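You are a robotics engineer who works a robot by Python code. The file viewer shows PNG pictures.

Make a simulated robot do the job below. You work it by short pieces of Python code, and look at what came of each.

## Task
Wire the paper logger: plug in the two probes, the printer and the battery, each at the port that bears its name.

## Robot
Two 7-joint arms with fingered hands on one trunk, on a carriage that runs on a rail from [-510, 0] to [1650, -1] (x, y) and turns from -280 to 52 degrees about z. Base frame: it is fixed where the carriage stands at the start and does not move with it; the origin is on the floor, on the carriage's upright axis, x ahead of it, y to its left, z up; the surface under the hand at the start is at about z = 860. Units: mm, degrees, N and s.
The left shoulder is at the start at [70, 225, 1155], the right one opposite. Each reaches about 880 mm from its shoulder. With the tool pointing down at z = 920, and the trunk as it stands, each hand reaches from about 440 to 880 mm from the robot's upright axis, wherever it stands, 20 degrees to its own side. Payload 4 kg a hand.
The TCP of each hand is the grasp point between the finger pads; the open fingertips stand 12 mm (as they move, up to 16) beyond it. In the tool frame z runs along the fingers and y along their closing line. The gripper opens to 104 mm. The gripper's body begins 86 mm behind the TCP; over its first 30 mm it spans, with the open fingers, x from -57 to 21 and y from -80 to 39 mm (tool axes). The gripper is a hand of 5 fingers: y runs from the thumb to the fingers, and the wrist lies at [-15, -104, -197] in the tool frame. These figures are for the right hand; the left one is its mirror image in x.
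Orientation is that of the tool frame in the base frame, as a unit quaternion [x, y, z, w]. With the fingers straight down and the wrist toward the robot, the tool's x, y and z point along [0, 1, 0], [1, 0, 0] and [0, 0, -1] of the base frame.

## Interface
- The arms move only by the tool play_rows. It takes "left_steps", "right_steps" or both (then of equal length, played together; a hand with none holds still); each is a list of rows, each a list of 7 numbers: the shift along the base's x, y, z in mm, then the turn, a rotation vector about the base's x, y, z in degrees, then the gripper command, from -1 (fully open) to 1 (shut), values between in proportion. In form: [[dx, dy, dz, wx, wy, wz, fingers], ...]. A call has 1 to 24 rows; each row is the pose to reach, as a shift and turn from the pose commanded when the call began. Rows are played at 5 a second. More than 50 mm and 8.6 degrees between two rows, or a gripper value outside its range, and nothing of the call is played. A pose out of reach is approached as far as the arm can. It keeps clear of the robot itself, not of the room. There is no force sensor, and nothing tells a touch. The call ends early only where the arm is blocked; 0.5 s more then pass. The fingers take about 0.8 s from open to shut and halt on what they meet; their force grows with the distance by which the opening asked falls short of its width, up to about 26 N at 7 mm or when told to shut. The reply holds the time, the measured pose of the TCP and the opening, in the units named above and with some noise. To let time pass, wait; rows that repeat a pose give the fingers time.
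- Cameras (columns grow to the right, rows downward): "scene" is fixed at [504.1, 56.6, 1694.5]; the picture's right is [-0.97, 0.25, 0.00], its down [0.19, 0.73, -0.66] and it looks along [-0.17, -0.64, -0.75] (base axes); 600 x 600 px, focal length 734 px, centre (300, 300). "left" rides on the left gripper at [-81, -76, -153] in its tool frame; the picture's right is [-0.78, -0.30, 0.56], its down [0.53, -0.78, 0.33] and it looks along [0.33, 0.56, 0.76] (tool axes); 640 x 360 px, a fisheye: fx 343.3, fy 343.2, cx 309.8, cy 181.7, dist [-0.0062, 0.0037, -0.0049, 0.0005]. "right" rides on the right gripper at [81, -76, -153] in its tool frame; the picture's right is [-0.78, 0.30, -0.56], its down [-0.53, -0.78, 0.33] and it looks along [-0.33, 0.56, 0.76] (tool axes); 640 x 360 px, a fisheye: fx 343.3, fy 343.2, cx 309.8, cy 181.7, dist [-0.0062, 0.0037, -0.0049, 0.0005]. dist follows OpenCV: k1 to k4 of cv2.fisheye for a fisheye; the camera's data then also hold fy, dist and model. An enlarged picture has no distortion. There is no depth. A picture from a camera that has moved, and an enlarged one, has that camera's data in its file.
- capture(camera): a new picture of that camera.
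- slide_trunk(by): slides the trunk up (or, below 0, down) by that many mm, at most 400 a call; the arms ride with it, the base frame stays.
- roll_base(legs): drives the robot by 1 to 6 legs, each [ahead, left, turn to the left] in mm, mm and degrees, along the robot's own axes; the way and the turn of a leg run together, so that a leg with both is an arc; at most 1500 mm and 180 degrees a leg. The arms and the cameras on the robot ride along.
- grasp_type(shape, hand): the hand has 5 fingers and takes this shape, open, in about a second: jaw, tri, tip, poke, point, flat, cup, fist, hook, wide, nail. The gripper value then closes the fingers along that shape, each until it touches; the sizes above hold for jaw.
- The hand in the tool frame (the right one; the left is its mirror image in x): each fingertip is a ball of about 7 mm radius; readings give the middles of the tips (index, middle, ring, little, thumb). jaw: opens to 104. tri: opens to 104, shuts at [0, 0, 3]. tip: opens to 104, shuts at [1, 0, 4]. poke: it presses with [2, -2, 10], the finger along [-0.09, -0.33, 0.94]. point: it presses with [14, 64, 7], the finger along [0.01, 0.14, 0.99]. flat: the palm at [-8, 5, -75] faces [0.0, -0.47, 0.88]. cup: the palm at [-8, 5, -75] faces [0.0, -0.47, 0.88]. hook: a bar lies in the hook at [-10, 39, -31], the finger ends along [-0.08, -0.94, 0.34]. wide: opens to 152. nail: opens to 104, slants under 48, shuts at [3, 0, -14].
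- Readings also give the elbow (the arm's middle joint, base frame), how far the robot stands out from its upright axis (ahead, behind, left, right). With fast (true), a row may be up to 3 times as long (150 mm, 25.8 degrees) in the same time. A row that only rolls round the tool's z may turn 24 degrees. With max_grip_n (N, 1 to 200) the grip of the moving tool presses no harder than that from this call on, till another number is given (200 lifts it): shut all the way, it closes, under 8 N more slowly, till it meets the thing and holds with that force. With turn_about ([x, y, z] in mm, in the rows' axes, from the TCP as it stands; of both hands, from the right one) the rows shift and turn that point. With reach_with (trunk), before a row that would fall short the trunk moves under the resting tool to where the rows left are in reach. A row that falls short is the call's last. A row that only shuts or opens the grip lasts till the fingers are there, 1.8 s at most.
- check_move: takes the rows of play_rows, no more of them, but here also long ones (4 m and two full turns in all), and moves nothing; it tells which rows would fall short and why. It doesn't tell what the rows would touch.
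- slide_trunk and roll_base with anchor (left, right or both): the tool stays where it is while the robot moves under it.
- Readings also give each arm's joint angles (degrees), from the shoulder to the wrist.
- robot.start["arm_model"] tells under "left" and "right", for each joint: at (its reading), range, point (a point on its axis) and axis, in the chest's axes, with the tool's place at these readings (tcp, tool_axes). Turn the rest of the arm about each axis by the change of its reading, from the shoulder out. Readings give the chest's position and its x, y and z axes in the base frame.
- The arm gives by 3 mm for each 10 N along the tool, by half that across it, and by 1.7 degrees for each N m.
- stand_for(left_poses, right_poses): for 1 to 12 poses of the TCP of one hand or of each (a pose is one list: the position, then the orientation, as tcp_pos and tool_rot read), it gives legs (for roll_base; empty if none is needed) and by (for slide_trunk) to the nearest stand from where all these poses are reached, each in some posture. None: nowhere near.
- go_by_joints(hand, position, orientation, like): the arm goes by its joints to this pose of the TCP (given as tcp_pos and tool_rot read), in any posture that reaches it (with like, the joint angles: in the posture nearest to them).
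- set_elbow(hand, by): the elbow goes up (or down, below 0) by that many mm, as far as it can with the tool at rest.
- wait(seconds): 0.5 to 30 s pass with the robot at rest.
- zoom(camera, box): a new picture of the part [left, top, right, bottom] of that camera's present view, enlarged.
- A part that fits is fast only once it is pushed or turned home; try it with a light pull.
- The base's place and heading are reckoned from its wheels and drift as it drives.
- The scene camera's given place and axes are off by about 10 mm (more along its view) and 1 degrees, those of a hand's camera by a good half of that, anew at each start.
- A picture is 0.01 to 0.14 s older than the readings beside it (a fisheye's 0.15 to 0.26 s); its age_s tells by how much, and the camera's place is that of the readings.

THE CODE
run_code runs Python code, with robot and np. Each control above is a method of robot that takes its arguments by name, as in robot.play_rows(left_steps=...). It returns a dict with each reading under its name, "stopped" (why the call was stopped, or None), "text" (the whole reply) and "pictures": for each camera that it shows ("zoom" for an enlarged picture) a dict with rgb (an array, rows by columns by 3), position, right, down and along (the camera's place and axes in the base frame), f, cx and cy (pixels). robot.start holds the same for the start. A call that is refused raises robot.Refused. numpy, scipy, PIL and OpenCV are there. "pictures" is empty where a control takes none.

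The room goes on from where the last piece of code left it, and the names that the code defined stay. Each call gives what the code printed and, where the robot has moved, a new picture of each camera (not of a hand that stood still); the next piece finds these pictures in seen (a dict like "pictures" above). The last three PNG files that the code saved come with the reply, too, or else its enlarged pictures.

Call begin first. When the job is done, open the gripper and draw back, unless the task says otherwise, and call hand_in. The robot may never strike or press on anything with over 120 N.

Request:
begin()

```text
The code runs in /workdir/runs/start0.
time_s: 0.0
left_tcp_pos: [445.6, -71.2, 1135.5]
left_tool_rot: [0.707, 0.707, 0.0, 0.0]
left_opening: 103.4
left_shape: jaw
left_fingertips: [[-5.8, 58.2, 2.9], [11.4, 59.0, 3.5], [27.5, 60.3, 0.2], [42.6, 57.2, -18.7], [-0.2, -58.4, 1.7]]
left_joint angles: [114.9, 9.4, -82.1, 106.2, -99.9, 98.9, -84.8]
left_elbow: [377.7, 261.6, 1296.3]
right_tcp_pos: [271.5, -359.6, 1222.7]
right_tool_rot: [0.706, 0.708, -0.001, 0.0]
right_opening: 103.7
right_shape: jaw
right_fingertips: [[6.6, 57.6, 2.3], [-10.9, 58.9, 4.1], [-28.0, 58.8, 0.0], [-43.0, 57.3, -19.2], [-0.4, -58.9, 2.0]]
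right_joint angles: [61.5, 114.0, -4.8, 129.1, 120.3, -92.0, 33.3]
right_elbow: [-41.9, -532.9, 1235.5]
trunk travel left (down, up): [-650.0, 290.0]
robot x, y, heading: [1.6, -1.1, -0.1]
stands out: [1870.0, 730.0, 320.0, 616.0]
chest position: [-0.0, -0.4, 1154.3]
chest axes: [[1.0, 0.0, 0.0], [0.0, 1.0, 0.0], [0.0, 0.0, 1.0]]
at 0 s; pictures: scene, right, left
```

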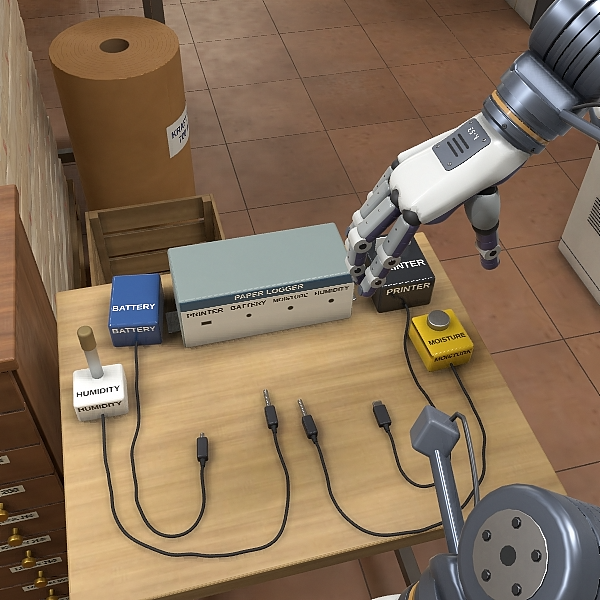

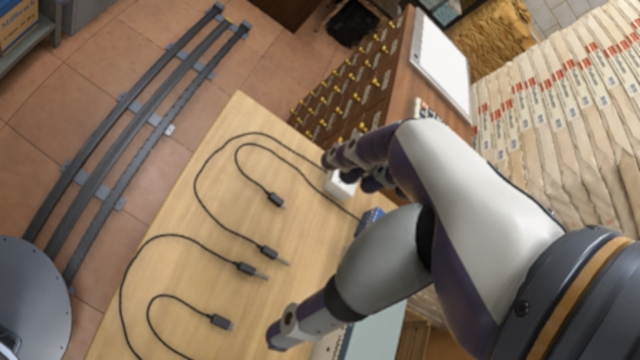

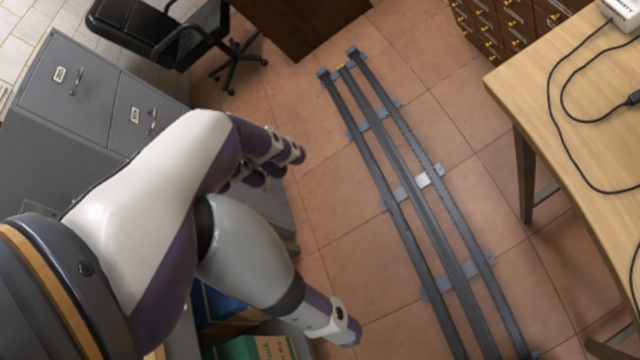

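```python
import json
print({k:(v if k not in ('pictures','text') else None) for k,v in robot.start.items()})
for c,p in robot.start['pictures'].items():
    print(c,{k:(v if k!='rgb' else v.shape) for k,v in p.items()})
z1=robot.zoom(camera='scene',box=[170,240,370,380])
z2=robot.zoom(camera='scene',box=[180,370,330,480])
z3=robot.zoom(camera='scene',box=[340,370,440,470])
print(z1['text'])
print({k:(v if k!='rgb' else v.shape) for k,v in z1['pictures']['zoom'].items()})
```

```text
{'stopped': None, 'text': None, 'time_s': 0.0, 'left_tcp_pos': [445.6, -71.2, 1135.5], 'left_tool_rot': [0.707, 0.707, 0.0, 0.0], 'left_opening': 103.4, 'left_shape': 'jaw', 'left_fingertips': [[-5.8, 58.2, 2.9], [11.4, 59.0, 3.5], [27.5, 60.3, 0.2], [42.6, 57.2, -18.7], [-0.2, -58.4, 1.7]], 'left_joint angles': [114.9, 9.4, -82.1, 106.2, -99.9, 98.9, -84.8], 'left_elbow': [377.7, 261.6, 1296.3], 'right_tcp_pos': [271.5, -359.6, 1222.7], 'right_tool_rot': [0.706, 0.708, -0.001, 0.0], 'right_opening': 103.7, 'right_shape': 'jaw', 'right_fingertips': [[6.6, 57.6, 2.3], [-10.9, 58.9, 4.1], [-28.0, 58.8, 0.0], [-43.0, 57.3, -19.2], [-0.4, -58.9, 2.0]], 'right_joint angles': [61.5, 114.0, -4.8, 129.1, 120.3, -92.0, 33.3], 'right_elbow': [-41.9, -532.9, 1235.5], 'trunk travel left (down, up)': [-650.0, 290.0], 'robot x, y, heading': [1.6, -1.1, -0.1], 'stands out': [1870.0, 730.0, 320.0, 616.0], 'chest position': [-0.0, -0.4, 1154.3], 'chest axes': [[1.0, 0.0, 0.0], [0.0, 1.0, 0.0], [0.0, 0.0, 1.0]], 'pictures': None, 'arm_model': {'left': {'at': [114.92, 9.4, -82.09, 106.16, -99.92, 98.87, -84.84], 'range': [[-66.0, 170.0], [-23.0, 147.0], [-147.0, 147.0], [2.0, 144.0], [-164.0, 164.0], [-115.0, 115.0], [-172.0, 172.0]], 'point': [[70.0, 155.0, 0.0], [70.0, 225.0, 0.0], [161.2, 241.7, 42.4], [375.9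, 261.0, 145.2], [376.9, 157.9, 161.4], [341.2, -56.2, 176.6], [374.3, -56.2, 132.6]], 'axis': [[0.0, -1.0, 0.0], [-0.4214, 0.0, 0.9069], [-0.8947, -0.1634, -0.4157], [0.4377, -0.1357, -0.8888], [0.1637, 0.984, -0.0697], [0.7954, -0.0899, 0.5994], [-0.6018, 0.0, 0.7986]], 'slides': [False, False, False, False, False, False, False], 'tcp': [445.7, -71.2, -20.7], 'tool_axes': [[0.0, 1.0, -0.0001], [1.0, 0.0, 0.0], [0.0, -0.0001, -1.0]]}, 'right': {'at': [61.5, 113.96, -4.79, 129.06, 120.27, -91.96, 33.27], 'range': [[-66.0, 170.0], [-23.0, 147.0], [-147.0, 147.0], [2.0, 144.0], [-164.0, 164.0], [-115.0, 115.0], [-172.0, 172.0]], 'point': [[70.0, -155.0, 0.0], [70.0, -225.0, 0.0], [33.6, -318.2, 19.8], [-40.5, -536.4, 82.7], [26.9, -494.7, 150.5], [167.5, -375.1, 265.7], [200.6, -375.1, 221.8]], 'axis': [[0.0, -1.0, 0.0], [-0.4772, 0.0, -0.8788], [-0.3569, -0.9138, 0.1938], [-0.7604, 0.4047, 0.5079], [0.6462, 0.5496, 0.5296], [0.4392, -0.8352, 0.3308], [0.6017, 0.0, -0.7987]], 'slides': [False, False, False, False, False, False, False], 'tcp': [271.9, -360.2, 68.5], 'tool_axes': [[-0.0013, 1.0, -0.0009], [1.0, 0.0013, -0.0001], [-0.0001, -0.0009, -1.0]]}}}
scene {'position': array([ 504.1,   56.6, 1694.5]), 'right': array([-0.9676,  0.2526,  0.    ]), 'down': array([ 0.1897,  0.7265, -0.6605]), 'along': array([-0.1669, -0.639 , -0.7509]), 'f': 734.1, 'cx': 300.0, 'cy': 300.0, 'age_s': 0.04, 'rgb': (600, 600, 3)}
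right {'position': array([ 196.3, -277.5, 1376. ]), 'right': array([ 0.2993, -0.7748,  0.557 ]), 'down': array([-0.7761, -0.5371, -0.3303]), 'along': array([ 0.5551, -0.3334, -0.7621]), 'f': 343.3, 'cx': 309.8, 'cy': 181.7, 'fy': 343.2, 'dist': array([-0.0062,  0.0037, -0.0049,  0.0005]), 'model': 'fisheye', 'age_s': 0.166, 'rgb': (360, 640, 3)}
left {'position': array([ 369.7, -152.4, 1286.3]), 'right': array([-0.2967, -0.7763, -0.5563]), 'down': array([-0.776 ,  0.5354, -0.3334]), 'along': array([ 0.5567,  0.3327, -0.7612]), 'f': 343.3, 'cx': 309.8, 'cy': 181.7, 'fy': 343.2, 'dist': array([-0.0062,  0.0037, -0.0049,  0.0005]), 'model': 'fisheye', 'age_s': 0.237, 'rgb': (360, 640, 3)}
3.00 times; it has an f, cx and cy of its own
{'position': array([ 504.1,   56.6, 1694.5]), 'right': array([-0.9676,  0.2526,  0.    ]), 'down': array([ 0.1897,  0.7265, -0.6605]), 'along': array([-0.1669, -0.639 , -0.7509]), 'f': 2202.3, 'cx': 390.0, 'cy': 270.0, 'age_s': 0.04, 'rgb': (600, 600, 3)}
at 0 s; pictures: 002_zoom.png, 003_zoom.png, 004_zoom.png
```

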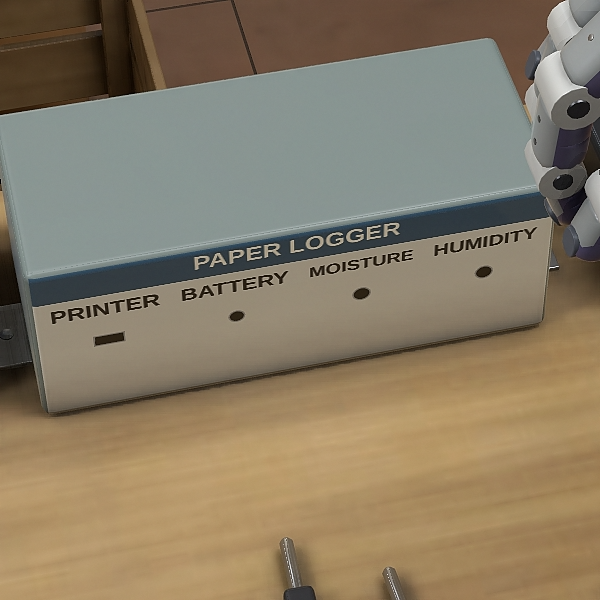

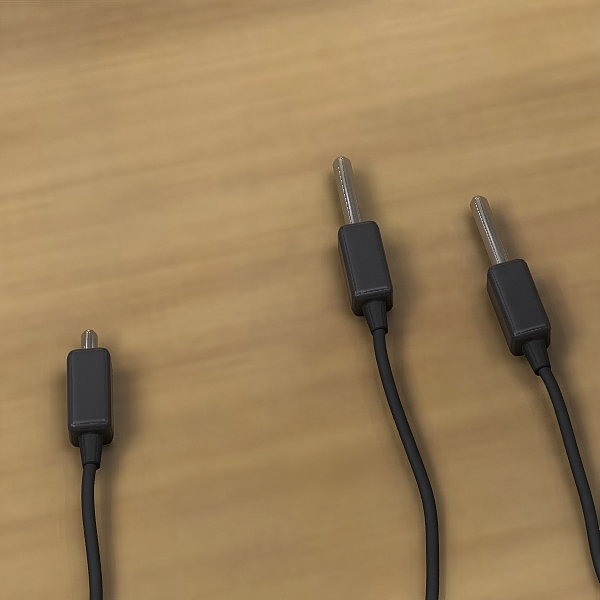

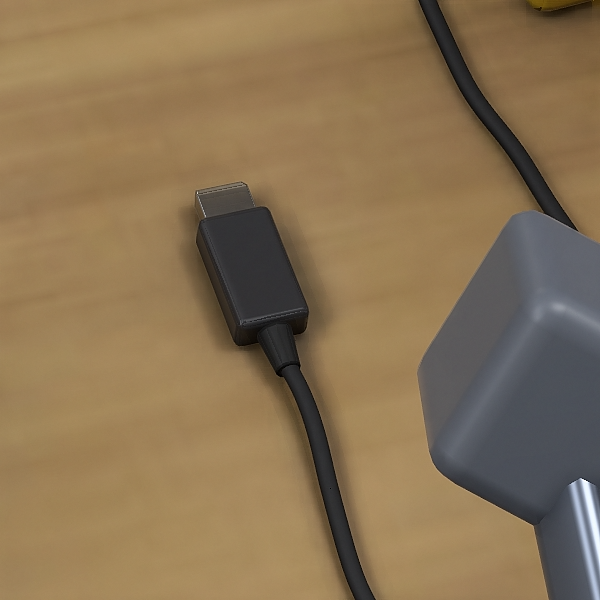

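```python
import cv2
from PIL import Image, ImageDraw
from scipy.spatial.transform import Rotation as Rot
np.set_printoptions(precision=2,suppress=True,linewidth=160)
def ray(p,u,v):
    if p.get('model')=='fisheye':
        K=np.array([[p['f'],0,p['cx']],[0,p['fy'],p['cy']],[0,0,1.]])
        x,y=cv2.fisheye.undistortPoints(np.array([[[u,v]]],float),K,np.array(p['dist'],float))[0,0]
    else:
        x=(u-p['cx'])/p['f']; y=(v-p['cy'])/p['f']
    d=x*np.array(p['right'])+y*np.array(p['down'])+np.array(p['along'])
    return np.array(p['position'],float), d/np.linalg.norm(d)
def onz(p,u,v,z):
    o,d=ray(p,u,v); return o+d*(z-o[2])/d[2]
def proj(p,X):
    X=np.array(X,float)-p['position']
    c=np.array([X@p['right'],X@p['down'],X@p['along']])
    if p.get('model')=='fisheye':
        r=np.hypot(c[0],c[1]); th=np.arctan2(r,c[2]); k=p['dist']
        td=th*(1+k[0]*th**2+k[1]*th**4+k[2]*th**6+k[3]*th**8)
        return np.array([p['cx']+p['f']*td*c[0]/max(r,1e-9),p['cy']+p['fy']*td*c[1]/max(r,1e-9)])
    return np.array([p['cx']+p['f']*c[0]/c[2],p['cy']+p['f']*c[1]/c[2]])
S0=robot.start['pictures']['scene']
Z1,Z2,Z3=[z['pictures']['zoom'] for z in (z1,z2,z3)]
for n,(u,v) in dict(tabFL=(57,288),tabFR=(425,232),tabNL=(68,598),tabNR=(566,495),logL=(185,348),logR=(351,318)).items():
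    print(n,onz(S0,u,v,860))
print('log bottom',onz(Z1,48,415,860),onz(Z1,543,324,860))
for n,p,pts in [('bat',Z2,[(89,330),(89,352),(90,440),(91,466)]),('hum',Z2,[(341,157),(357,228),(373,305),(380,332)]),('moi',Z2,[(477,196),(505,266),(530,342),(543,370)]),('prn',Z3,[(221,188),(232,215),(272,325),(288,370)])]:
    print(n,[onz(p,u,v,866) for u,v in pts])
a=robot.zoom(camera='scene',box=[185,290,275,350])
b=robot.zoom(camera='scene',box=[265,275,355,335])
c=robot.zoom(camera='scene',box=[355,390,405,440])
```

```text
tabFL [ 673.56 -771.57  860.  ]
tabFR [  81.56 -745.92  860.  ]
tabNL [ 680.91 -290.55  860.  ]
tabNR [  83.3  -262.74  860.  ]
logL [ 501.03 -606.58  860.  ]
logR [ 254.47 -600.08  860.  ]
log bottom [ 499.74 -605.63  860.  ] [ 254.47 -600.08  860.  ]
bat [array([ 500.46, -459.01,  866.  ]), array([ 501.83, -450.94,  866.  ]), array([ 506.83, -419.48,  866.  ]), array([ 508.06, -410.39,  866.  ])]
hum [array([ 406.38, -504.21,  866.  ]), array([ 407.55, -475.11,  866.  ]), array([ 409.2 , -444.88,  866.  ]), array([ 409.33, -434.45,  866.  ])]
moi [array([ 365.69, -477.29,  866.  ]), array([ 363.68, -448.37,  866.  ]), array([ 363.27, -418.59,  866.  ]), array([ 361.95, -407.6 ,  866.  ])]
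prn [array([ 266.02, -447.42,  866.  ]), array([ 265.93, -440.03,  866.  ]), array([ 266.59, -410.91,  866.  ]), array([ 266.93, -399.33,  866.  ])]
at 0 s; pictures: 005_zoom.png, 006_zoom.png, 007_zoom.png
```

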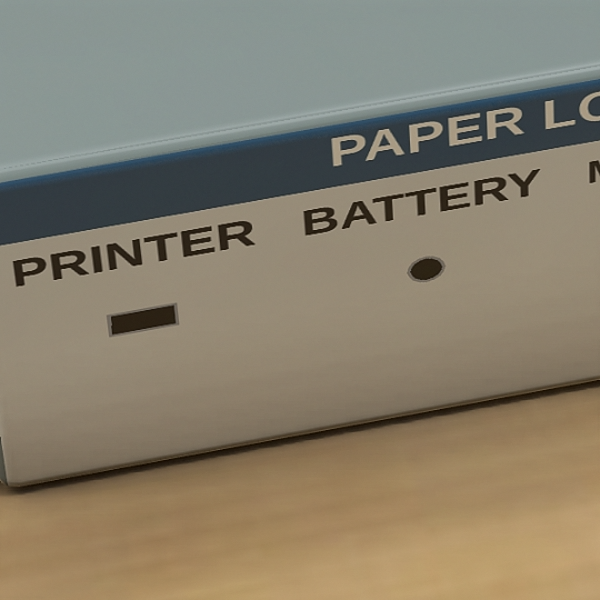

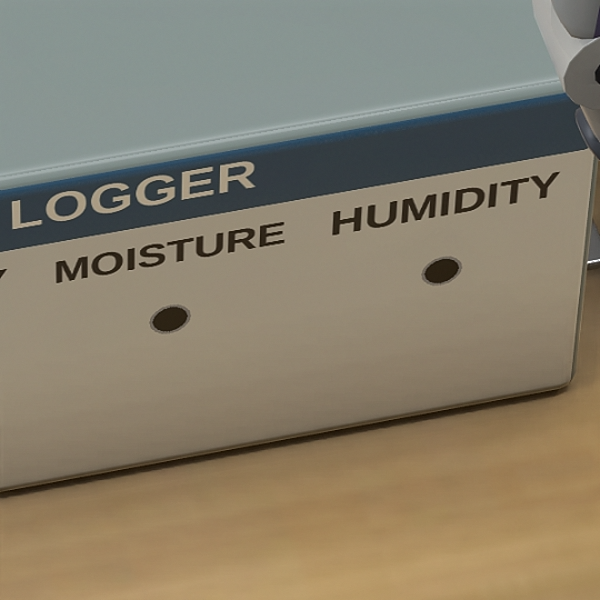

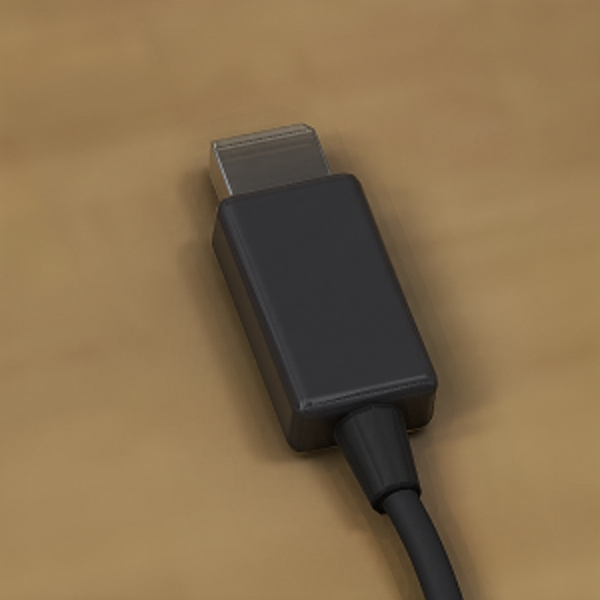

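```python
def show(r,h='left'):
    print('t',r['time_s'],'stop',r['stopped'],h,r[h+'_tcp_pos'],r[h+'_tool_rot'],'open',r[h+'_opening'],'q',r[h+'_joint angles'],'elbow',r[h+'_elbow'])
for sh in ['tip','nail','tri']:
    r=robot.grasp_type(shape=sh,hand='left')
    print(sh,'open',r['left_opening'],r['left_fingertips'])
    for g in [0.3,0.6,0.75,1]:
        r=robot.play_rows(left_steps=[[0,0,0,0,0,0,g]]*2)
        print('  ',g,r['left_opening'],r['left_fingertips'])
    r=robot.play_rows(left_steps=[[0,0,0,0,0,0,0.3]]*2)
print(r['text'])
print(r['pictures'].keys())
```

```text
tip open 103.2 [[-0.9, 58.8, 2.7], [8.8, -2.9, -43.7], [24.9, -6.8, -52.4], [36.6, -7.7, -55.6], [-0.2, -58.4, 1.7]]
   0.3 35.8 [[0.0, 24.4, 3.5], [8.9, -4.1, -46.9], [24.9, -6.8, -54.9], [36.5, -8.1, -61.7], [-0.8, -25.8, 2.7]]
   0.6 18.6 [[-0.7, 13.0, 3.3], [8.9, -3.3, -48.4], [24.3, -7.3, -56.3], [36.2, -8.1, -62.4], [0.2, -13.8, 2.1]]
   0.75 8.9 [[-0.6, 13.4, 4.0], [10.1, -3.1, -47.3], [24.8, -7.8, -54.8], [36.2, -8.1, -62.4], [-0.1, -13.6, 2.9]]
   1 0.0 [[-1.7, 3.1, 3.4], [9.0, -2.3, -51.5], [25.0, -6.6, -58.9], [36.4, -7.3, -65.9], [3.3, -2.6, 1.9]]
nail open 94.4 [[0.2, 55.8, 3.0], [9.1, -3.0, -47.6], [24.1, -6.9, -56.4], [36.1, -8.3, -61.8], [0.1, -59.2, 2.2]]
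   0.3 37.0 [[-2.4, 25.6, -14.0], [9.4, -4.2, -47.2], [24.1, -6.9, -56.4], [36.3, -7.7, -61.5], [-0.9, -26.5, -15.1]]
   0.6 20.2 [[-3.8, 18.3, -14.2], [9.4, -4.2, -47.2], [24.1, -6.9, -56.4], [37.5, -8.2, -62.2], [-1.8, -17.8, -15.0]]
   0.75 13.1 [[-2.4, 13.9, -13.5], [9.4, -4.2, -47.2], [25.1, -7.0, -54.1], [37.5, -8.2, -62.2], [-3.3, -14.2, -15.5]]
   1 0.0 [[-4.9, 3.1, -14.3], [8.7, -4.4, -50.3], [24.2, -6.8, -57.3], [36.4, -7.6, -65.5], [-2.2, -6.1, -16.2]]
tri open 93.3 [[-7.4, 58.4, 3.3], [8.8, 51.5, 4.5], [24.6, -6.9, -55.0], [37.6, -8.0, -61.7], [-2.1, -58.0, 1.4]]
   0.3 35.5 [[-7.3, 24.6, 4.1], [8.7, 24.5, 4.6], [24.6, -6.9, -55.0], [37.6, -8.0, -61.7], [0.0, -25.8, 2.1]]
   0.6 19.2 [[-8.9, 18.0, 4.1], [8.9, 16.6, 4.5], [24.6, -6.9, -55.0], [36.4, -9.2, -62.2], [0.5, -17.3, 3.4]]
   0.75 14.1 [[-8.4, 12.5, 4.0], [9.4, 12.6, 2.8], [24.8, -7.2, -56.0], [36.4, -9.2, -62.2], [0.3, -12.4, 1.9]]
   1 0.1 [[-8.3, 3.9, 3.8], [10.3, 1.2, 2.8], [24.5, -6.9, -59.6], [35.9, -7.8, -65.7], [0.4, 1.0, 1.3]]
time_s: 24.1
left_tcp_pos: [445.6, -71.2, 1135.5]
left_tool_rot: [0.707, 0.707, 0.0, 0.0]
left_opening: 36.3
left_shape: tri
left_fingertips: [[-9.0, 25.3, 3.8], [9.3, 25.1, 4.0], [25.3, -7.0, -56.3], [35.8, -7.2, -61.9], [0.1, -25.2, 3.4]]
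left_joint angles: [114.9, 9.4, -82.1, 106.2, -99.9, 98.9, -84.8]
left_elbow: [377.7, 261.6, 1296.3]
right_tcp_pos: [271.5, -359.6, 1222.7]
right_tool_rot: [0.706, 0.708, -0.001, 0.0]
right_opening: 103.7
right_shape: jaw
right_fingertips: [[6.6, 57.6, 2.3], [-10.9, 58.9, 4.1], [-28.0, 58.8, 0.0], [-43.0, 57.3, -19.2], [-0.4, -58.9, 2.0]]
right_joint angles: [61.5, 114.0, -4.8, 129.1, 120.3, -92.0, 33.3]
right_elbow: [-38.7, -537.8, 1238.4]
left joints allow a turn about the tool's z of: [70.0, -90.0]
trunk travel left (down, up): [-650.0, 290.0]
robot x, y, heading: [1.6, -1.1, -0.1]
stands out: [1870.0, 730.0, 320.0, 616.0]
chest position: [-0.0, -0.4, 1154.3]
chest axes: [[1.0, 0.0, 0.0], [0.0, 1.0, 0.0], [0.0, 0.0, 1.0]]
dict_keys([])
at 24 s; pictures: scene, left
```

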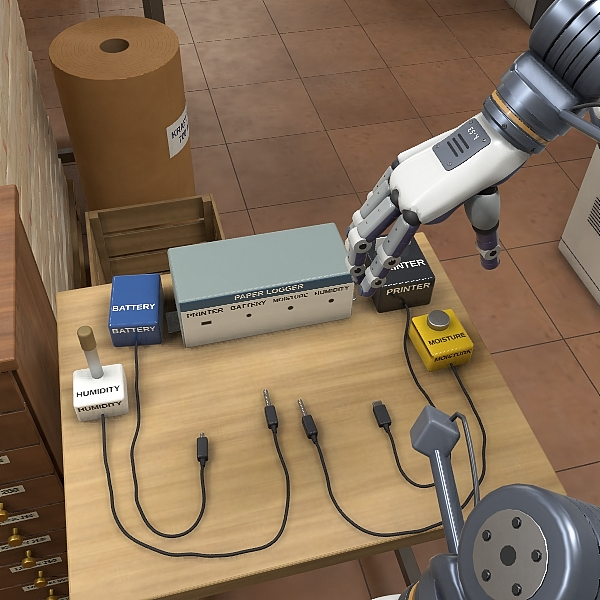

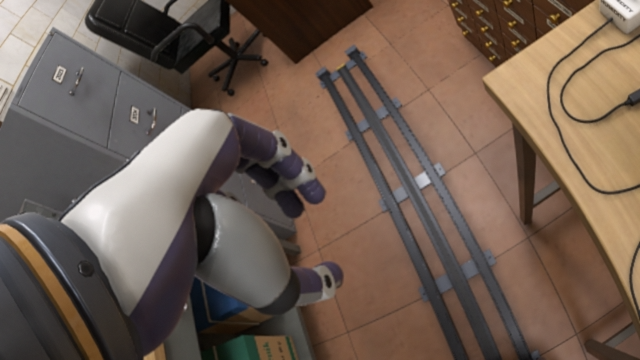

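```python
from scipy.optimize import least_squares
AM=robot.start['arm_model']
def fk(h,q,pts=False):
    m=AM[h]; T=np.eye(4); P=[]
    for i in range(7):
        a=np.array(m['axis'][i]); p=np.array(m['point'][i])
        P.append(T[:3,:3]@p+T[:3,3])
        R=Rot.from_rotvec(a/np.linalg.norm(a)*np.radians(q[i]-m['at'][i])).as_matrix()
        Ti=np.eye(4);Ti[:3,:3]=R;Ti[:3,3]=p-R@p
        T=T@Ti
    pos=T[:3,:3]@np.array(m['tcp'])+T[:3,3]; R=T[:3,:3]@np.array(m['tool_axes']).T
    return (pos,R,P) if pts else (pos,R)
def chestT(x,head,z=1154.3):
    return np.array([x,0,z]),Rot.from_euler('z',head,degrees=True).as_matrix()
def ik(h,pos,R,ch,q0,wq=0.02):
    cp,cR=ch; pl=cR.T@(np.array(pos)-cp); Rl=cR.T@R
    rg=np.array(AM[h]['range']); mid=rg.mean(1); half=(rg[:,1]-rg[:,0])/2
    def f(q):
        p,Rq=fk(h,q)
        return np.r_[p-pl,Rot.from_matrix(Rq@Rl.T).as_rotvec()*200,((q-mid)/half)**2*1.0]
    s=least_squares(f,np.clip(q0,rg[:,0]+1,rg[:,1]-1),bounds=(rg[:,0],rg[:,1]),max_nfev=60)
    q=s.x; err=np.linalg.norm(s.fun[:6]); marg=np.min(np.minimum(q-rg[:,0],rg[:,1]-q))
    P=[cR@p+cp for p in fk(h,q,True)[2]]
    return q,err,marg,P
R0=np.array([[0,1,0],[1,0,0],[0,0,-1.]]).T
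qL=np.array(r['left_joint angles'])
tg=[(502,-435,867),(266,-425,867),(470,-590,910),(284,-590,910)]
for x,hd in [(0,-45),(0,-60),(0,-75),(0,-90),(-100,-75),(-100,-90),(100,-75),(100,-90),(200,-90)]:
    print(x,hd)
    for t in tg:
        q,e,mg,P=ik('left',t,R0,chestT(x,hd),np.array([50,30,-40,80,-60,60,-30.]))
        print('   ',t,np.round(q),'err %.1f marg %.0f'%(e,mg),'elbow',np.round(P[3]))
print(robot.stand_for(left_poses=[list(t)+[0.7071,0.7071,0,0] for t in tg]))
```

```text
0 -45
    (502, -435, 867) [  93.    5. -112.   68. -115.   84.  -67.] err 0.0 marg 28 elbow [ 459. -121. 1163.]
    (266, -425, 867) [  95.  -14. -111.   81. -105.   97.  -40.] err 0.0 marg 9 elbow [ 366. -191. 1178.]
    (470, -590, 910) [  85.  -23.  -90.   17. -131.   78.  -90.] err 31.2 marg 0 elbow [ 317. -212. 1128.]
    (284, -590, 910) [  84.  -23.  -90.   46. -130.   93.  -68.] err 45.2 marg 0 elbow [ 316. -212. 1123.]
0 -60
    (502, -435, 867) [  96.   28. -115.   86. -116.   87.  -57.] err 0.0 marg 28 elbow [ 509. -142. 1178.]
    (266, -425, 867) [ 101.    2. -118.   95.  -99.   94.  -28.] err 0.0 marg 21 elbow [ 392. -242. 1211.]
    (470, -590, 910) [  90.   -2. -107.   34. -113.   86.  -81.] err 0.0 marg 21 elbow [ 372. -257. 1151.]
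    (284, -590, 910) [  92.  -15. -108.   42. -107.   96.  -63.] err 0.0 marg 8 elbow [ 297. -282. 1162.]
0 -75
    (502, -435, 867) [  93.   54. -109.  101. -122.   94.  -54.] err 0.0 marg 21 elbow [ 545. -151. 1158.]
    (266, -425, 867) [ 102.   21. -120.  109.  -99.   97.  -19.] err 0.0 marg 18 elbow [ 418. -290. 1214.]
    (470, -590, 910) [  96.   27. -112.   64. -111.   89.  -66.] err 0.0 marg 26 elbow [ 448. -274. 1182.]
    (284, -590, 910) [ 100.    9. -116.   68.  -99.   96.  -48.] err 0.0 marg 19 elbow [ 356. -324. 1202.]
0 -90
    (502, -435, 867) [  68.   79.  -82.  112. -129.  100.  -56.] err 0.0 marg 15 elbow [ 555. -148. 1126.]
    (266, -425, 867) [ 105.   41. -125.  122. -101.   99.  -11.] err 0.0 marg 16 elbow [ 435. -332. 1212.]
    (470, -590, 910) [  96.   54. -108.   81. -117.   96.  -61.] err 0.0 marg 19 elbow [ 488. -286. 1172.]
    (284, -590, 910) [ 104.   32. -120.   86. -100.   98.  -39.] err 0.0 marg 17 elbow [ 392. -361. 1216.]
-100 -75
    (502, -435, 867) [  86.   60. -100.   90. -127.   88.  -70.] err 0.0 marg 27 elbow [ 459. -114. 1138.]
    (266, -425, 867) [ 103.   36. -122.  110. -108.   95.  -30.] err 0.0 marg 20 elbow [ 388. -232. 1206.]
    (470, -590, 910) [  93.   31. -108.   51. -115.   84.  -80.] err 0.0 marg 31 elbow [ 366. -259. 1164.]
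    (284, -590, 910) [  99.   20. -115.   68. -105.   93.  -57.] err 0.0 marg 22 elbow [ 313. -297. 1195.]
-100 -90
    (502, -435, 867) [  51.   85.  -64.  101. -131.   90.  -71.] err 0.0 marg 25 elbow [ 462. -113. 1131.]
    (266, -425, 867) [  93.   63. -111.  122. -117.  106.  -29.] err 0.0 marg 9 elbow [ 419. -242. 1157.]
    (470, -590, 910) [  92.   59. -101.   71. -122.   89.  -76.] err 0.0 marg 26 elbow [ 407. -261. 1156.]
    (284, -590, 910) [ 101.   45. -115.   86. -110.   98.  -50.] err 0.0 marg 17 elbow [ 353. -320. 1193.]
100 -75
    (502, -435, 867) [ 100.   41. -119.  107. -112.   95.  -37.] err 0.0 marg 20 elbow [ 606. -213. 1192.]
    (266, -425, 867) [ 102.    5. -119.  102.  -90.   97.  -11.] err 0.0 marg 18 elbow [ 431. -330. 1218.]
    (470, -590, 910) [  99.   18. -115.   68. -104.   93.  -55.] err 0.0 marg 22 elbow [ 506. -301. 1197.]
    (284, -590, 910) [  98.   -4. -114.   61.  -96.  100.  -43.] err 0.0 marg 15 elbow [ 384. -344. 1195.]
100 -90
    (502, -435, 867) [  88.   68. -104.  119. -121.  106.  -38.] err 0.0 marg 9 elbow [ 632. -217. 1144.]
    (266, -425, 867) [ 106.   21. -125.  115.  -88.   95.   -1.] err 0.0 marg 20 elbow [ 433. -383. 1233.]
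    (470, -590, 910) [ 101.   43. -116.   86. -108.   98.  -48.] err 0.0 marg 17 elbow [ 546. -326. 1197.]
    (284, -590, 910) [ 104.   18. -120.   81.  -92.   99.  -32.] err 0.0 marg 16 elbow [ 415. -391. 1224.]
200 -90
    (502, -435, 867) [ 102.   48. -122.  121. -106.  101.  -18.] err 0.0 marg 14 elbow [ 667. -306. 1195.]
    (266, -425, 867) [ 104.    5. -120.  104.  -80.   96.    2.] err 0.0 marg 19 elbow [ 438. -403. 1226.]
    (470, -590, 910) [ 104.   30. -120.   86.  -98.   98.  -38.] err 0.0 marg 17 elbow [ 581. -366. 1218.]
    (284, -590, 910) [ 101.    4. -117.   70.  -88.  102.  -29.] err 0.0 marg 13 elbow [ 432. -406. 1210.]
{'stopped': None, 'text': 'legs: [[0.0, 0.0, -90.0]]\nby: 0.0', 'legs': [[0.0, 0.0, -90.0]], 'by': 0.0, 'pictures': {}}
at 24 s; pictures: scene
```

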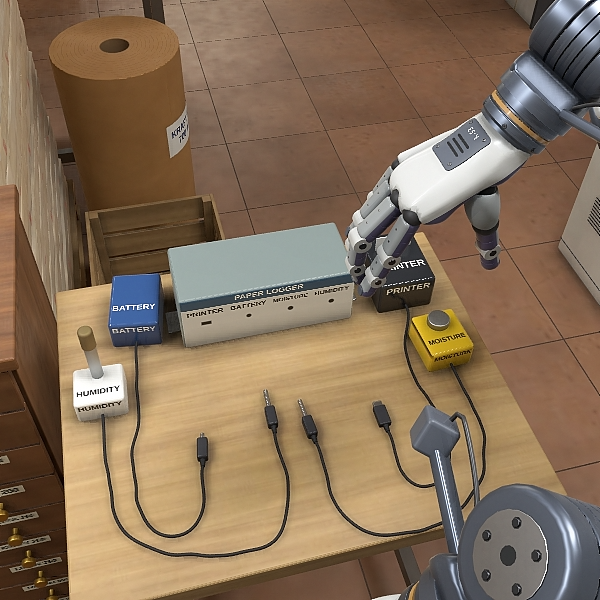

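```python
ST={'r':r}
def upd(r):
    ST['r']=r; return r
def pose(h,r=None):
    r=r or ST['r']; return np.array(r[h+'_tcp_pos'],float),Rot.from_quat(r[h+'_tool_rot']).as_matrix()
print(robot.check_move(right_steps=[[0,0,0,0,0,-45,-1],[0,0,0,0,0,-90,-1]])['text'])
print(robot.check_move(right_steps=[[0,0,0,0,45,0,-1]])['text'])
print(robot.check_move(right_steps=[[0,0,0,0,60,0,-1]])['text'])
```

```text
every row is in reach
right fingertips at the last pose, as now bent (base frame): [[278.0, -418.0, 1220.0], [261.0, -419.0, 1219.0], [244.0, -419.0, 1223.0], [229.0, -417.0, 1242.0], [272.0, -301.0, 1221.0]]
every row is in reach
right fingertips at the last pose, as now bent (base frame): [[311.0, -354.0, 1180.0], [311.0, -371.0, 1179.0], [314.0, -388.0, 1182.0], [326.0, -403.0, 1197.0], [229.0, -360.0, 1264.0]]
every row is in reach
right fingertips at the last pose, as now bent (base frame): [[298.0, -354.0, 1172.0], [298.0, -371.0, 1170.0], [301.0, -388.0, 1172.0], [317.0, -403.0, 1184.0], [241.0, -360.0, 1274.0]]
at 24 s; pictures: scene
```

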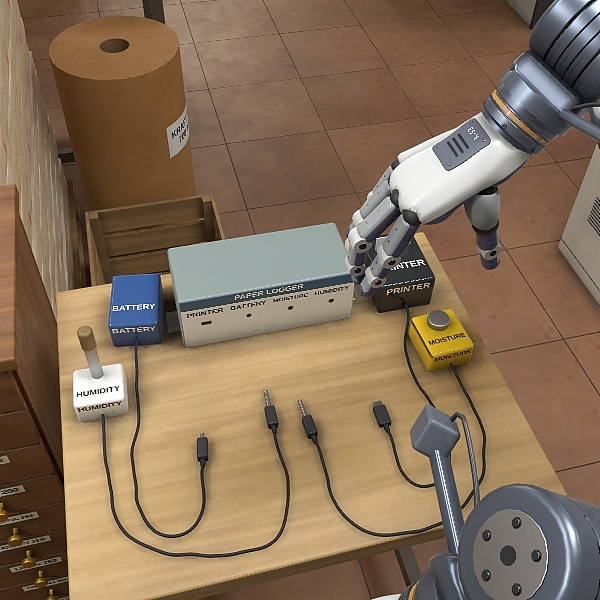

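```python
G={'left':0.3,'right':-1}
def rows_for(d,w,g,step=40,astep=7.5):
    d=np.array(d,float);w=np.array(w,float)
    n=int(max(1,np.ceil(np.linalg.norm(d)/step),np.ceil(np.linalg.norm(w)/astep)))
    return [list(d*k/n)+list(w*k/n)+[g] for k in range(1,n+1)]
def rel(h,d=(0,0,0),w=(0,0,0),g=None,step=40,astep=7.5,hold=0,**kw):
    if g is not None: G[h]=g
    d=np.array(d,float);w=np.array(w,float)
    n=int(max(1,np.ceil(np.linalg.norm(d)/step),np.ceil(np.linalg.norm(w)/astep)))
    parts=int(np.ceil((n+hold)/24))
    for i in range(parts):
        rows=rows_for(d/parts,w/parts,G[h],step,astep)
        if i==parts-1: rows+= [rows[-1]]*hold
        rows=[[float(x) for x in rw] for rw in rows[:24]]
        r=upd(robot.play_rows(**{h+'_steps':rows},**kw))
        if r['stopped']: print('STOPPED',r['stopped']); break
    return r
def delta(h,pos,R):
    p,Rc=pose(h)
    return np.array(pos,float)-p, np.degrees(Rot.from_matrix(R@Rc.T).as_rotvec())
def goto(h,pos,R=None,**kw):
    if R is None: R=pose(h)[1]
    d,w=delta(h,pos,R); return rel(h,d,w,**kw)
def chk(h,pos,R):
    d,w=delta(h,pos,R)
    rows=[[float(x) for x in list(d*k/4)+list(w*k/4)+[G[h]]] for k in range(1,5)]
    return robot.check_move(**{h+'_steps':rows})['text']
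def save(p,name):
    Image.fromarray(np.asarray(p['rgb']).astype(np.uint8)).save(name)
def cap(c):
    return robot.capture(camera=c)['pictures'][c]
r=rel('right',w=(0,0,-90)); show(r,'right')
print(r['text'])
```

```text
t 27.0 stop None right [271.4, -361.6, 1224.6] [1.0, 0.0, 0.0, 0.0] open 103.7 q [21.7, 141.9, 17.5, 127.8, 122.6, -108.2, 119.8] elbow [-11.7, -429.9, 1410.8]
time_s: 27.0
left_tcp_pos: [446.0, -71.3, 1135.2]
left_tool_rot: [0.707, 0.707, 0.0, 0.0]
left_opening: 36.5
left_shape: tri
left_fingertips: [[-9.0, 25.3, 3.8], [9.3, 25.1, 4.0], [25.3, -7.0, -56.3], [35.8, -7.2, -61.9], [0.1, -25.2, 3.4]]
left_joint angles: [114.9, 9.4, -82.1, 106.2, -99.9, 98.9, -84.8]
left_elbow: [377.7, 261.6, 1296.3]
right_tcp_pos: [271.4, -361.6, 1224.6]
right_tool_rot: [1.0, 0.0, 0.0, 0.0]
right_opening: 103.7
right_shape: jaw
right_fingertips: [[6.6, 57.6, 2.3], [-10.9, 58.9, 4.1], [-28.0, 58.8, 0.0], [-43.0, 57.3, -19.2], [-0.4, -58.9, 2.0]]
right_joint angles: [21.7, 141.9, 17.5, 127.8, 122.6, -108.2, 119.8]
right_elbow: [-11.7, -429.9, 1410.8]
right joints allow a turn about the tool's z of: [30.0, -180.0]
trunk travel left (down, up): [-650.0, 290.0]
robot x, y, heading: [1.6, -1.1, -0.1]
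stands out: [1870.0, 730.0, 320.0, 508.0]
chest position: [0.4, -0.5, 1154.3]
chest axes: [[1.0, 0.0, -0.0003], [0.0, 1.0, 0.0001], [0.0003, -0.0001, 1.0]]
at 27 s; pictures: scene, right
```

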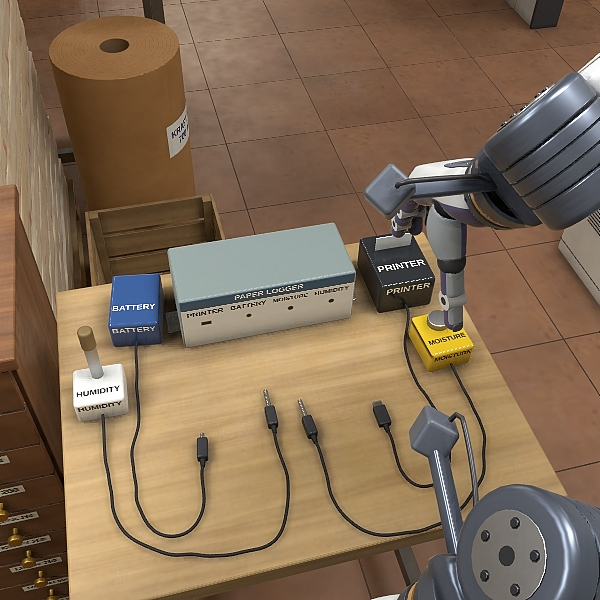

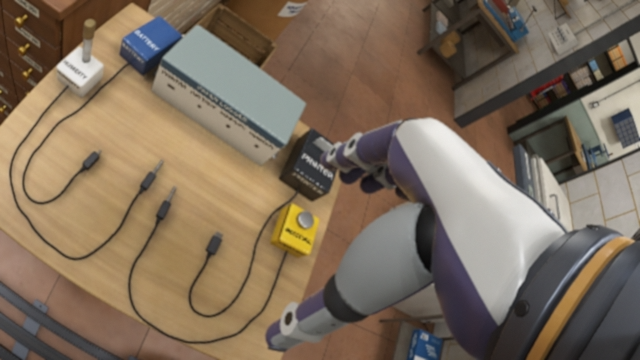

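```python
R1=seen['right']
for px in [(420,345),(400,320),(520,150),(530,200),(460,120),(340,350)]:
    print(px,onz(R1,*px,0),onz(R1,*px,1200))
# top view of table from this camera
def topview(p,z=862,x0=60,x1=700,y0=-780,y1=-260,s=1.5):
    xs=np.arange(x1,x0,-1/s); ys=np.arange(y0,y1,1/s)
    X,Y=np.meshgrid(xs,ys); P=np.stack([X,Y,np.full_like(X,z)],-1)-p['position']
    c0,c1,c2=P@p['right'],P@p['down'],P@p['along']
    if p.get('model')=='fisheye':
        rr=np.hypot(c0,c1); th=np.arctan2(rr,c2); k=p['dist']; td=th*(1+k[0]*th**2+k[1]*th**4+k[2]*th**6+k[3]*th**8)
        U=p['cx']+p['f']*td*c0/rr; V=p['cy']+p['fy']*td*c1/rr
    else:
        U=p['cx']+p['f']*c0/c2; V=p['cy']+p['f']*c1/c2
    im=cv2.remap(np.asarray(p['rgb']).astype(np.uint8),U.astype(np.float32),V.astype(np.float32),cv2.INTER_CUBIC)
    return im
Image.fromarray(topview(R1)).save('top.png')
def clen(p,pts,z=862):
    P=np.array([onz(p,u,v,z) for u,v in pts]); return np.linalg.norm(np.diff(P,axis=0),axis=1).sum(),P[0],P[-1]
print('printer',clen(R1,[(297,194),(275,212),(260,233),(252,260),(243,285),(228,305),(210,316),(196,311),(190,296),(197,275),(209,257)]))
print('moisture',clen(R1,[(286,254),(279,280),(264,308),(240,332),(210,343),(175,341),(147,326),(131,298),(132,268),(146,242),(158,224)]))
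print('battery',clen(R1,[(126,66),(105,84),(80,108),(55,126),(35,150),(24,175),(26,195),(42,203),(62,192),(82,170)]))
print('humid',clen(R1,[(66,89),(48,110),(26,135),(12,162),(13,192),(28,222),(50,246),(78,258),(102,248),(122,220),(141,192)]))
```

```text
(420, 345) [-1326.22  -742.16     0.  ] [ 139.48 -342.28 1200.  ]
(400, 320) [-1097.12  -836.61     0.  ] [ 168.88 -354.4  1200.  ]
(520, 150) [-3071.8  -3799.75     0.  ] [ -84.57 -734.72 1200.  ]
(530, 200) [-3234.29 -3038.7      0.  ] [-105.43 -637.04 1200.  ]
(460, 120) [-1551.95 -2985.78     0.  ] [ 110.5  -630.25 1200.  ]
(340, 350) [-723.74 -545.09    0.  ] [ 216.8  -316.99 1200.  ]
printer (np.float64(405.40819833785554), array([ 145.16, -619.39,  862.  ]), array([ 244.4 , -430.11,  862.  ]))
moisture (np.float64(486.48880822794314), array([ 123.  , -501.68,  862.  ]), array([ 338.84, -434.03,  862.  ]))
battery (np.float64(409.249145509143), array([ 544.58, -640.99,  862.  ]), array([ 484.68, -438.67,  862.  ]))
humid (np.float64(492.53017038351777), array([ 598.69, -534.42,  862.  ]), array([ 386.91, -462.99,  862.  ]))
at 27 s; pictures: top.png
```

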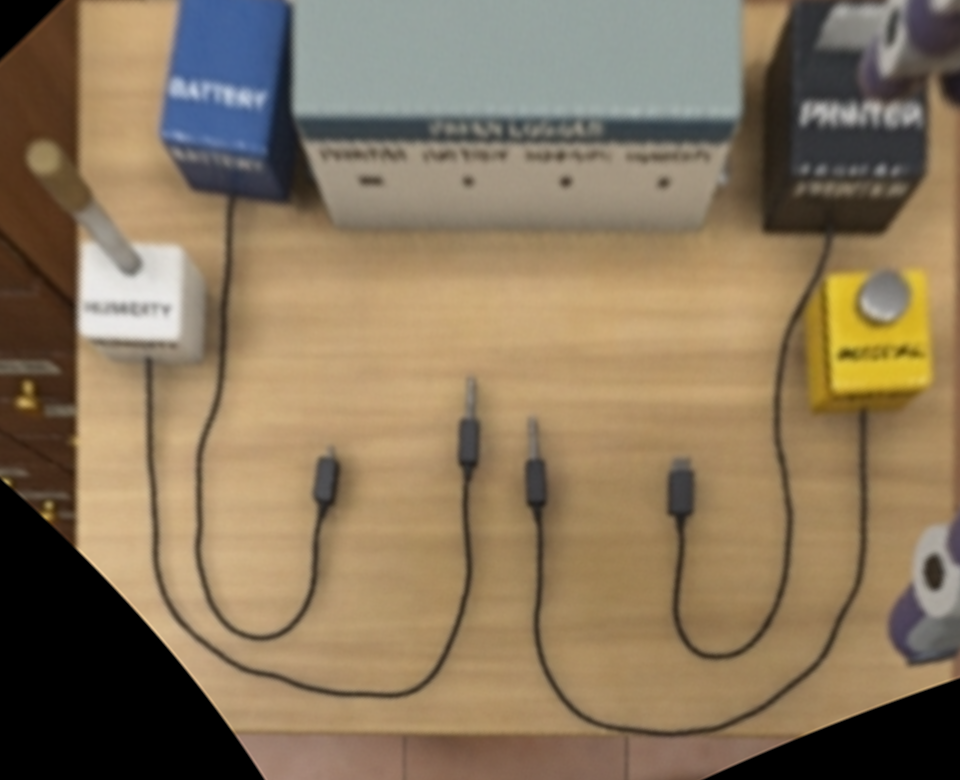

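```python
r=rel('right',w=(0,0,60)); show(r,'right')
r=upd(robot.roll_base(legs=[[0,0,-45]])); print(r['stopped'],r['robot x, y, heading'])
if not r['stopped']:
    r=upd(robot.roll_base(legs=[[0,0,-40]])); print(r['text'])
```

```text
t 29.1 stop None right [271.4, -359.7, 1223.8] [0.864, 0.503, -0.001, 0.0] open 103.7 q [46.4, 119.4, 10.1, 132.8, 114.1, -98.5, 64.8] elbow [-36.9, -521.2, 1288.6]
None [-0.3, 1.3, -44.1]
time_s: 34.1
left_tcp_pos: [-23.9, -451.0, 1134.9]
left_tool_rot: [0.999, 0.052, 0.0, 0.0]
left_opening: 36.5
left_shape: tri
left_fingertips: [[-9.0, 25.3, 3.8], [9.3, 25.1, 4.0], [25.3, -7.0, -56.3], [35.8, -7.2, -61.9], [0.1, -25.2, 3.4]]
left_joint angles: [114.9, 9.4, -82.1, 106.2, -100.0, 98.8, -84.8]
left_elbow: [299.3, -349.1, 1299.4]
right_tcp_pos: [-329.5, -307.8, 1223.5]
right_tool_rot: [0.978, -0.207, -0.001, -0.001]
right_opening: 103.7
right_shape: jaw
right_fingertips: [[6.6, 57.6, 2.3], [-10.9, 58.9, 4.1], [-28.0, 58.8, 0.0], [-43.0, 57.3, -19.2], [-0.4, -58.9, 2.0]]
right_joint angles: [46.4, 119.4, 10.0, 132.9, 114.1, -98.5, 65.0]
right_elbow: [-521.6, -17.2, 1288.5]
trunk travel left (down, up): [-651.0, 289.0]
robot x, y, heading: [4.6, 0.4, -84.1]
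stands out: [508.0, 228.0, 1873.0, 739.0]
chest position: [1.0, -0.7, 1155.4]
chest axes: [[0.1047, -0.9945, -0.0002], [0.9945, 0.1047, -0.0003], [0.0004, -0.0002, 1.0]]
at 34 s; pictures: scene, right, left
```

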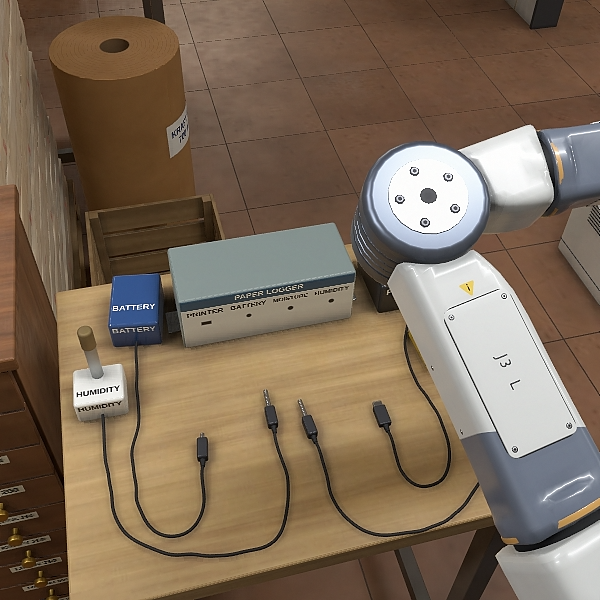

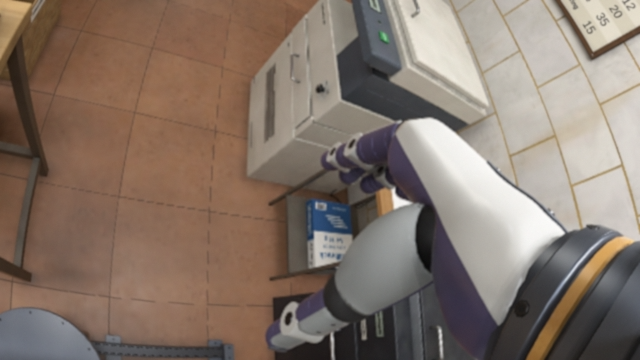

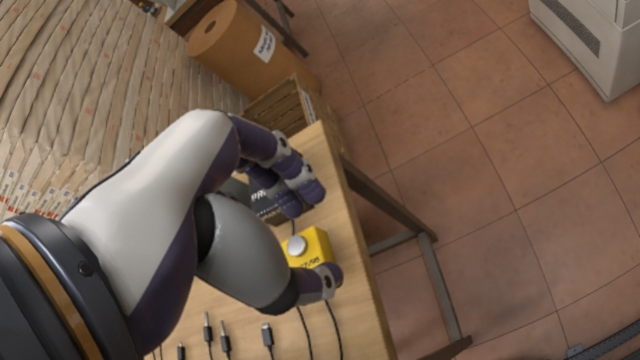

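```python
print(chk('left',(380,-420,1060),R0))
r=goto('left',(380,-420,1060),R0); show(r)
print(r['chest position'])
```

```text
every row is in reach
left fingertips at the last pose, as now bent (base frame): [[405.0, -429.0, 1055.0], [405.0, -411.0, 1055.0], [373.0, -395.0, 1115.0], [372.0, -384.0, 1121.0], [354.0, -420.0, 1056.0]]
t 37.0 stop None left [380.1, -420.9, 1059.5] [0.707, 0.708, 0.002, 0.0] open 36.5 q [132.6, 52.4, -123.3, 117.6, -91.1, 109.7, -42.4] elbow [504.2, -188.4, 1295.7]
[-1.3, -0.0, 1155.9]
at 37 s; pictures: scene, left
```

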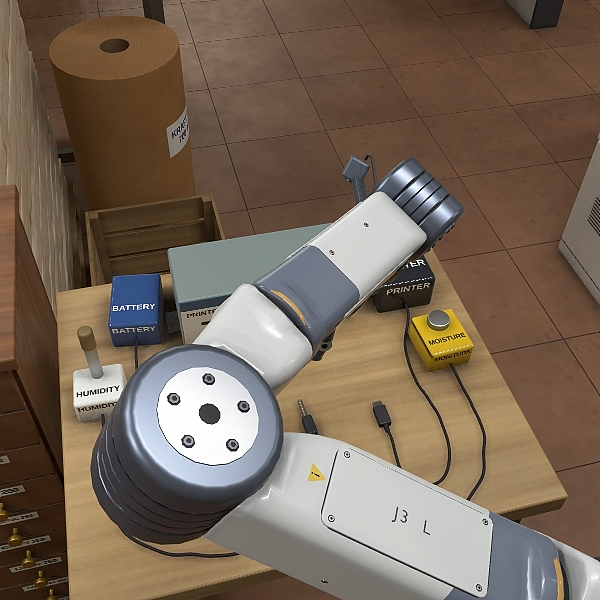

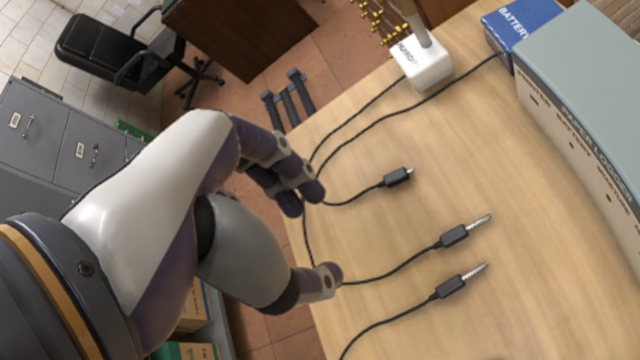

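```python
def zoom(c,u,v,half,halfv=None):
    W,H=(600,600) if c=='scene' else (640,360)
    hv=halfv or (half if c=='scene' else half*9/16)
    u=min(max(u,half),W-half); v=min(max(v,hv),H-hv)
    z=robot.zoom(camera=c,box=[int(round(u-half)),int(round(v-hv)),int(round(u+half)),int(round(v+hv))])
    return z['pictures']['zoom']
za=zoom('left',460,260,60,60)
print({k:(v if k!='rgb' else v.shape) for k,v in za.items()})
zb=zoom('left',575,150,64)
print({k:(v if k!='rgb' else v.shape) for k,v in zb.items()})
print({k:(v if k!='rgb' else v.shape) for k,v in seen['left'].items()})
```

```text
{'position': array([ 303. , -502.7, 1210. ]), 'right': array([-0.29, -0.77, -0.56]), 'down': array([-0.78,  0.53, -0.33]), 'along': array([ 0.56,  0.34, -0.76]), 'f': 1316.7, 'cx': -354.9, 'cy': -43.4, 'age_s': 0.239, 'rgb': (640, 640, 3)}
{'position': array([ 303. , -502.7, 1210. ]), 'right': array([-0.29, -0.77, -0.56]), 'down': array([-0.78,  0.53, -0.33]), 'along': array([ 0.56,  0.34, -0.76]), 'f': 787.9, 'cx': -524.4, 'cy': 432.1, 'age_s': 0.239, 'rgb': (640, 640, 3)}
{'position': array([ 303. , -502.7, 1210. ]), 'right': array([-0.29, -0.77, -0.56]), 'down': array([-0.78,  0.53, -0.33]), 'along': array([ 0.56,  0.34, -0.76]), 'f': 343.3, 'cx': 309.8, 'cy': 181.7, 'fy': 343.2, 'dist': array([-0.01,  0.  , -0.  ,  0.  ]), 'model': 'fisheye', 'age_s': 0.239, 'rgb': (360, 640, 3)}
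at 37 s; pictures: 042_zoom.png, 043_zoom.png
```

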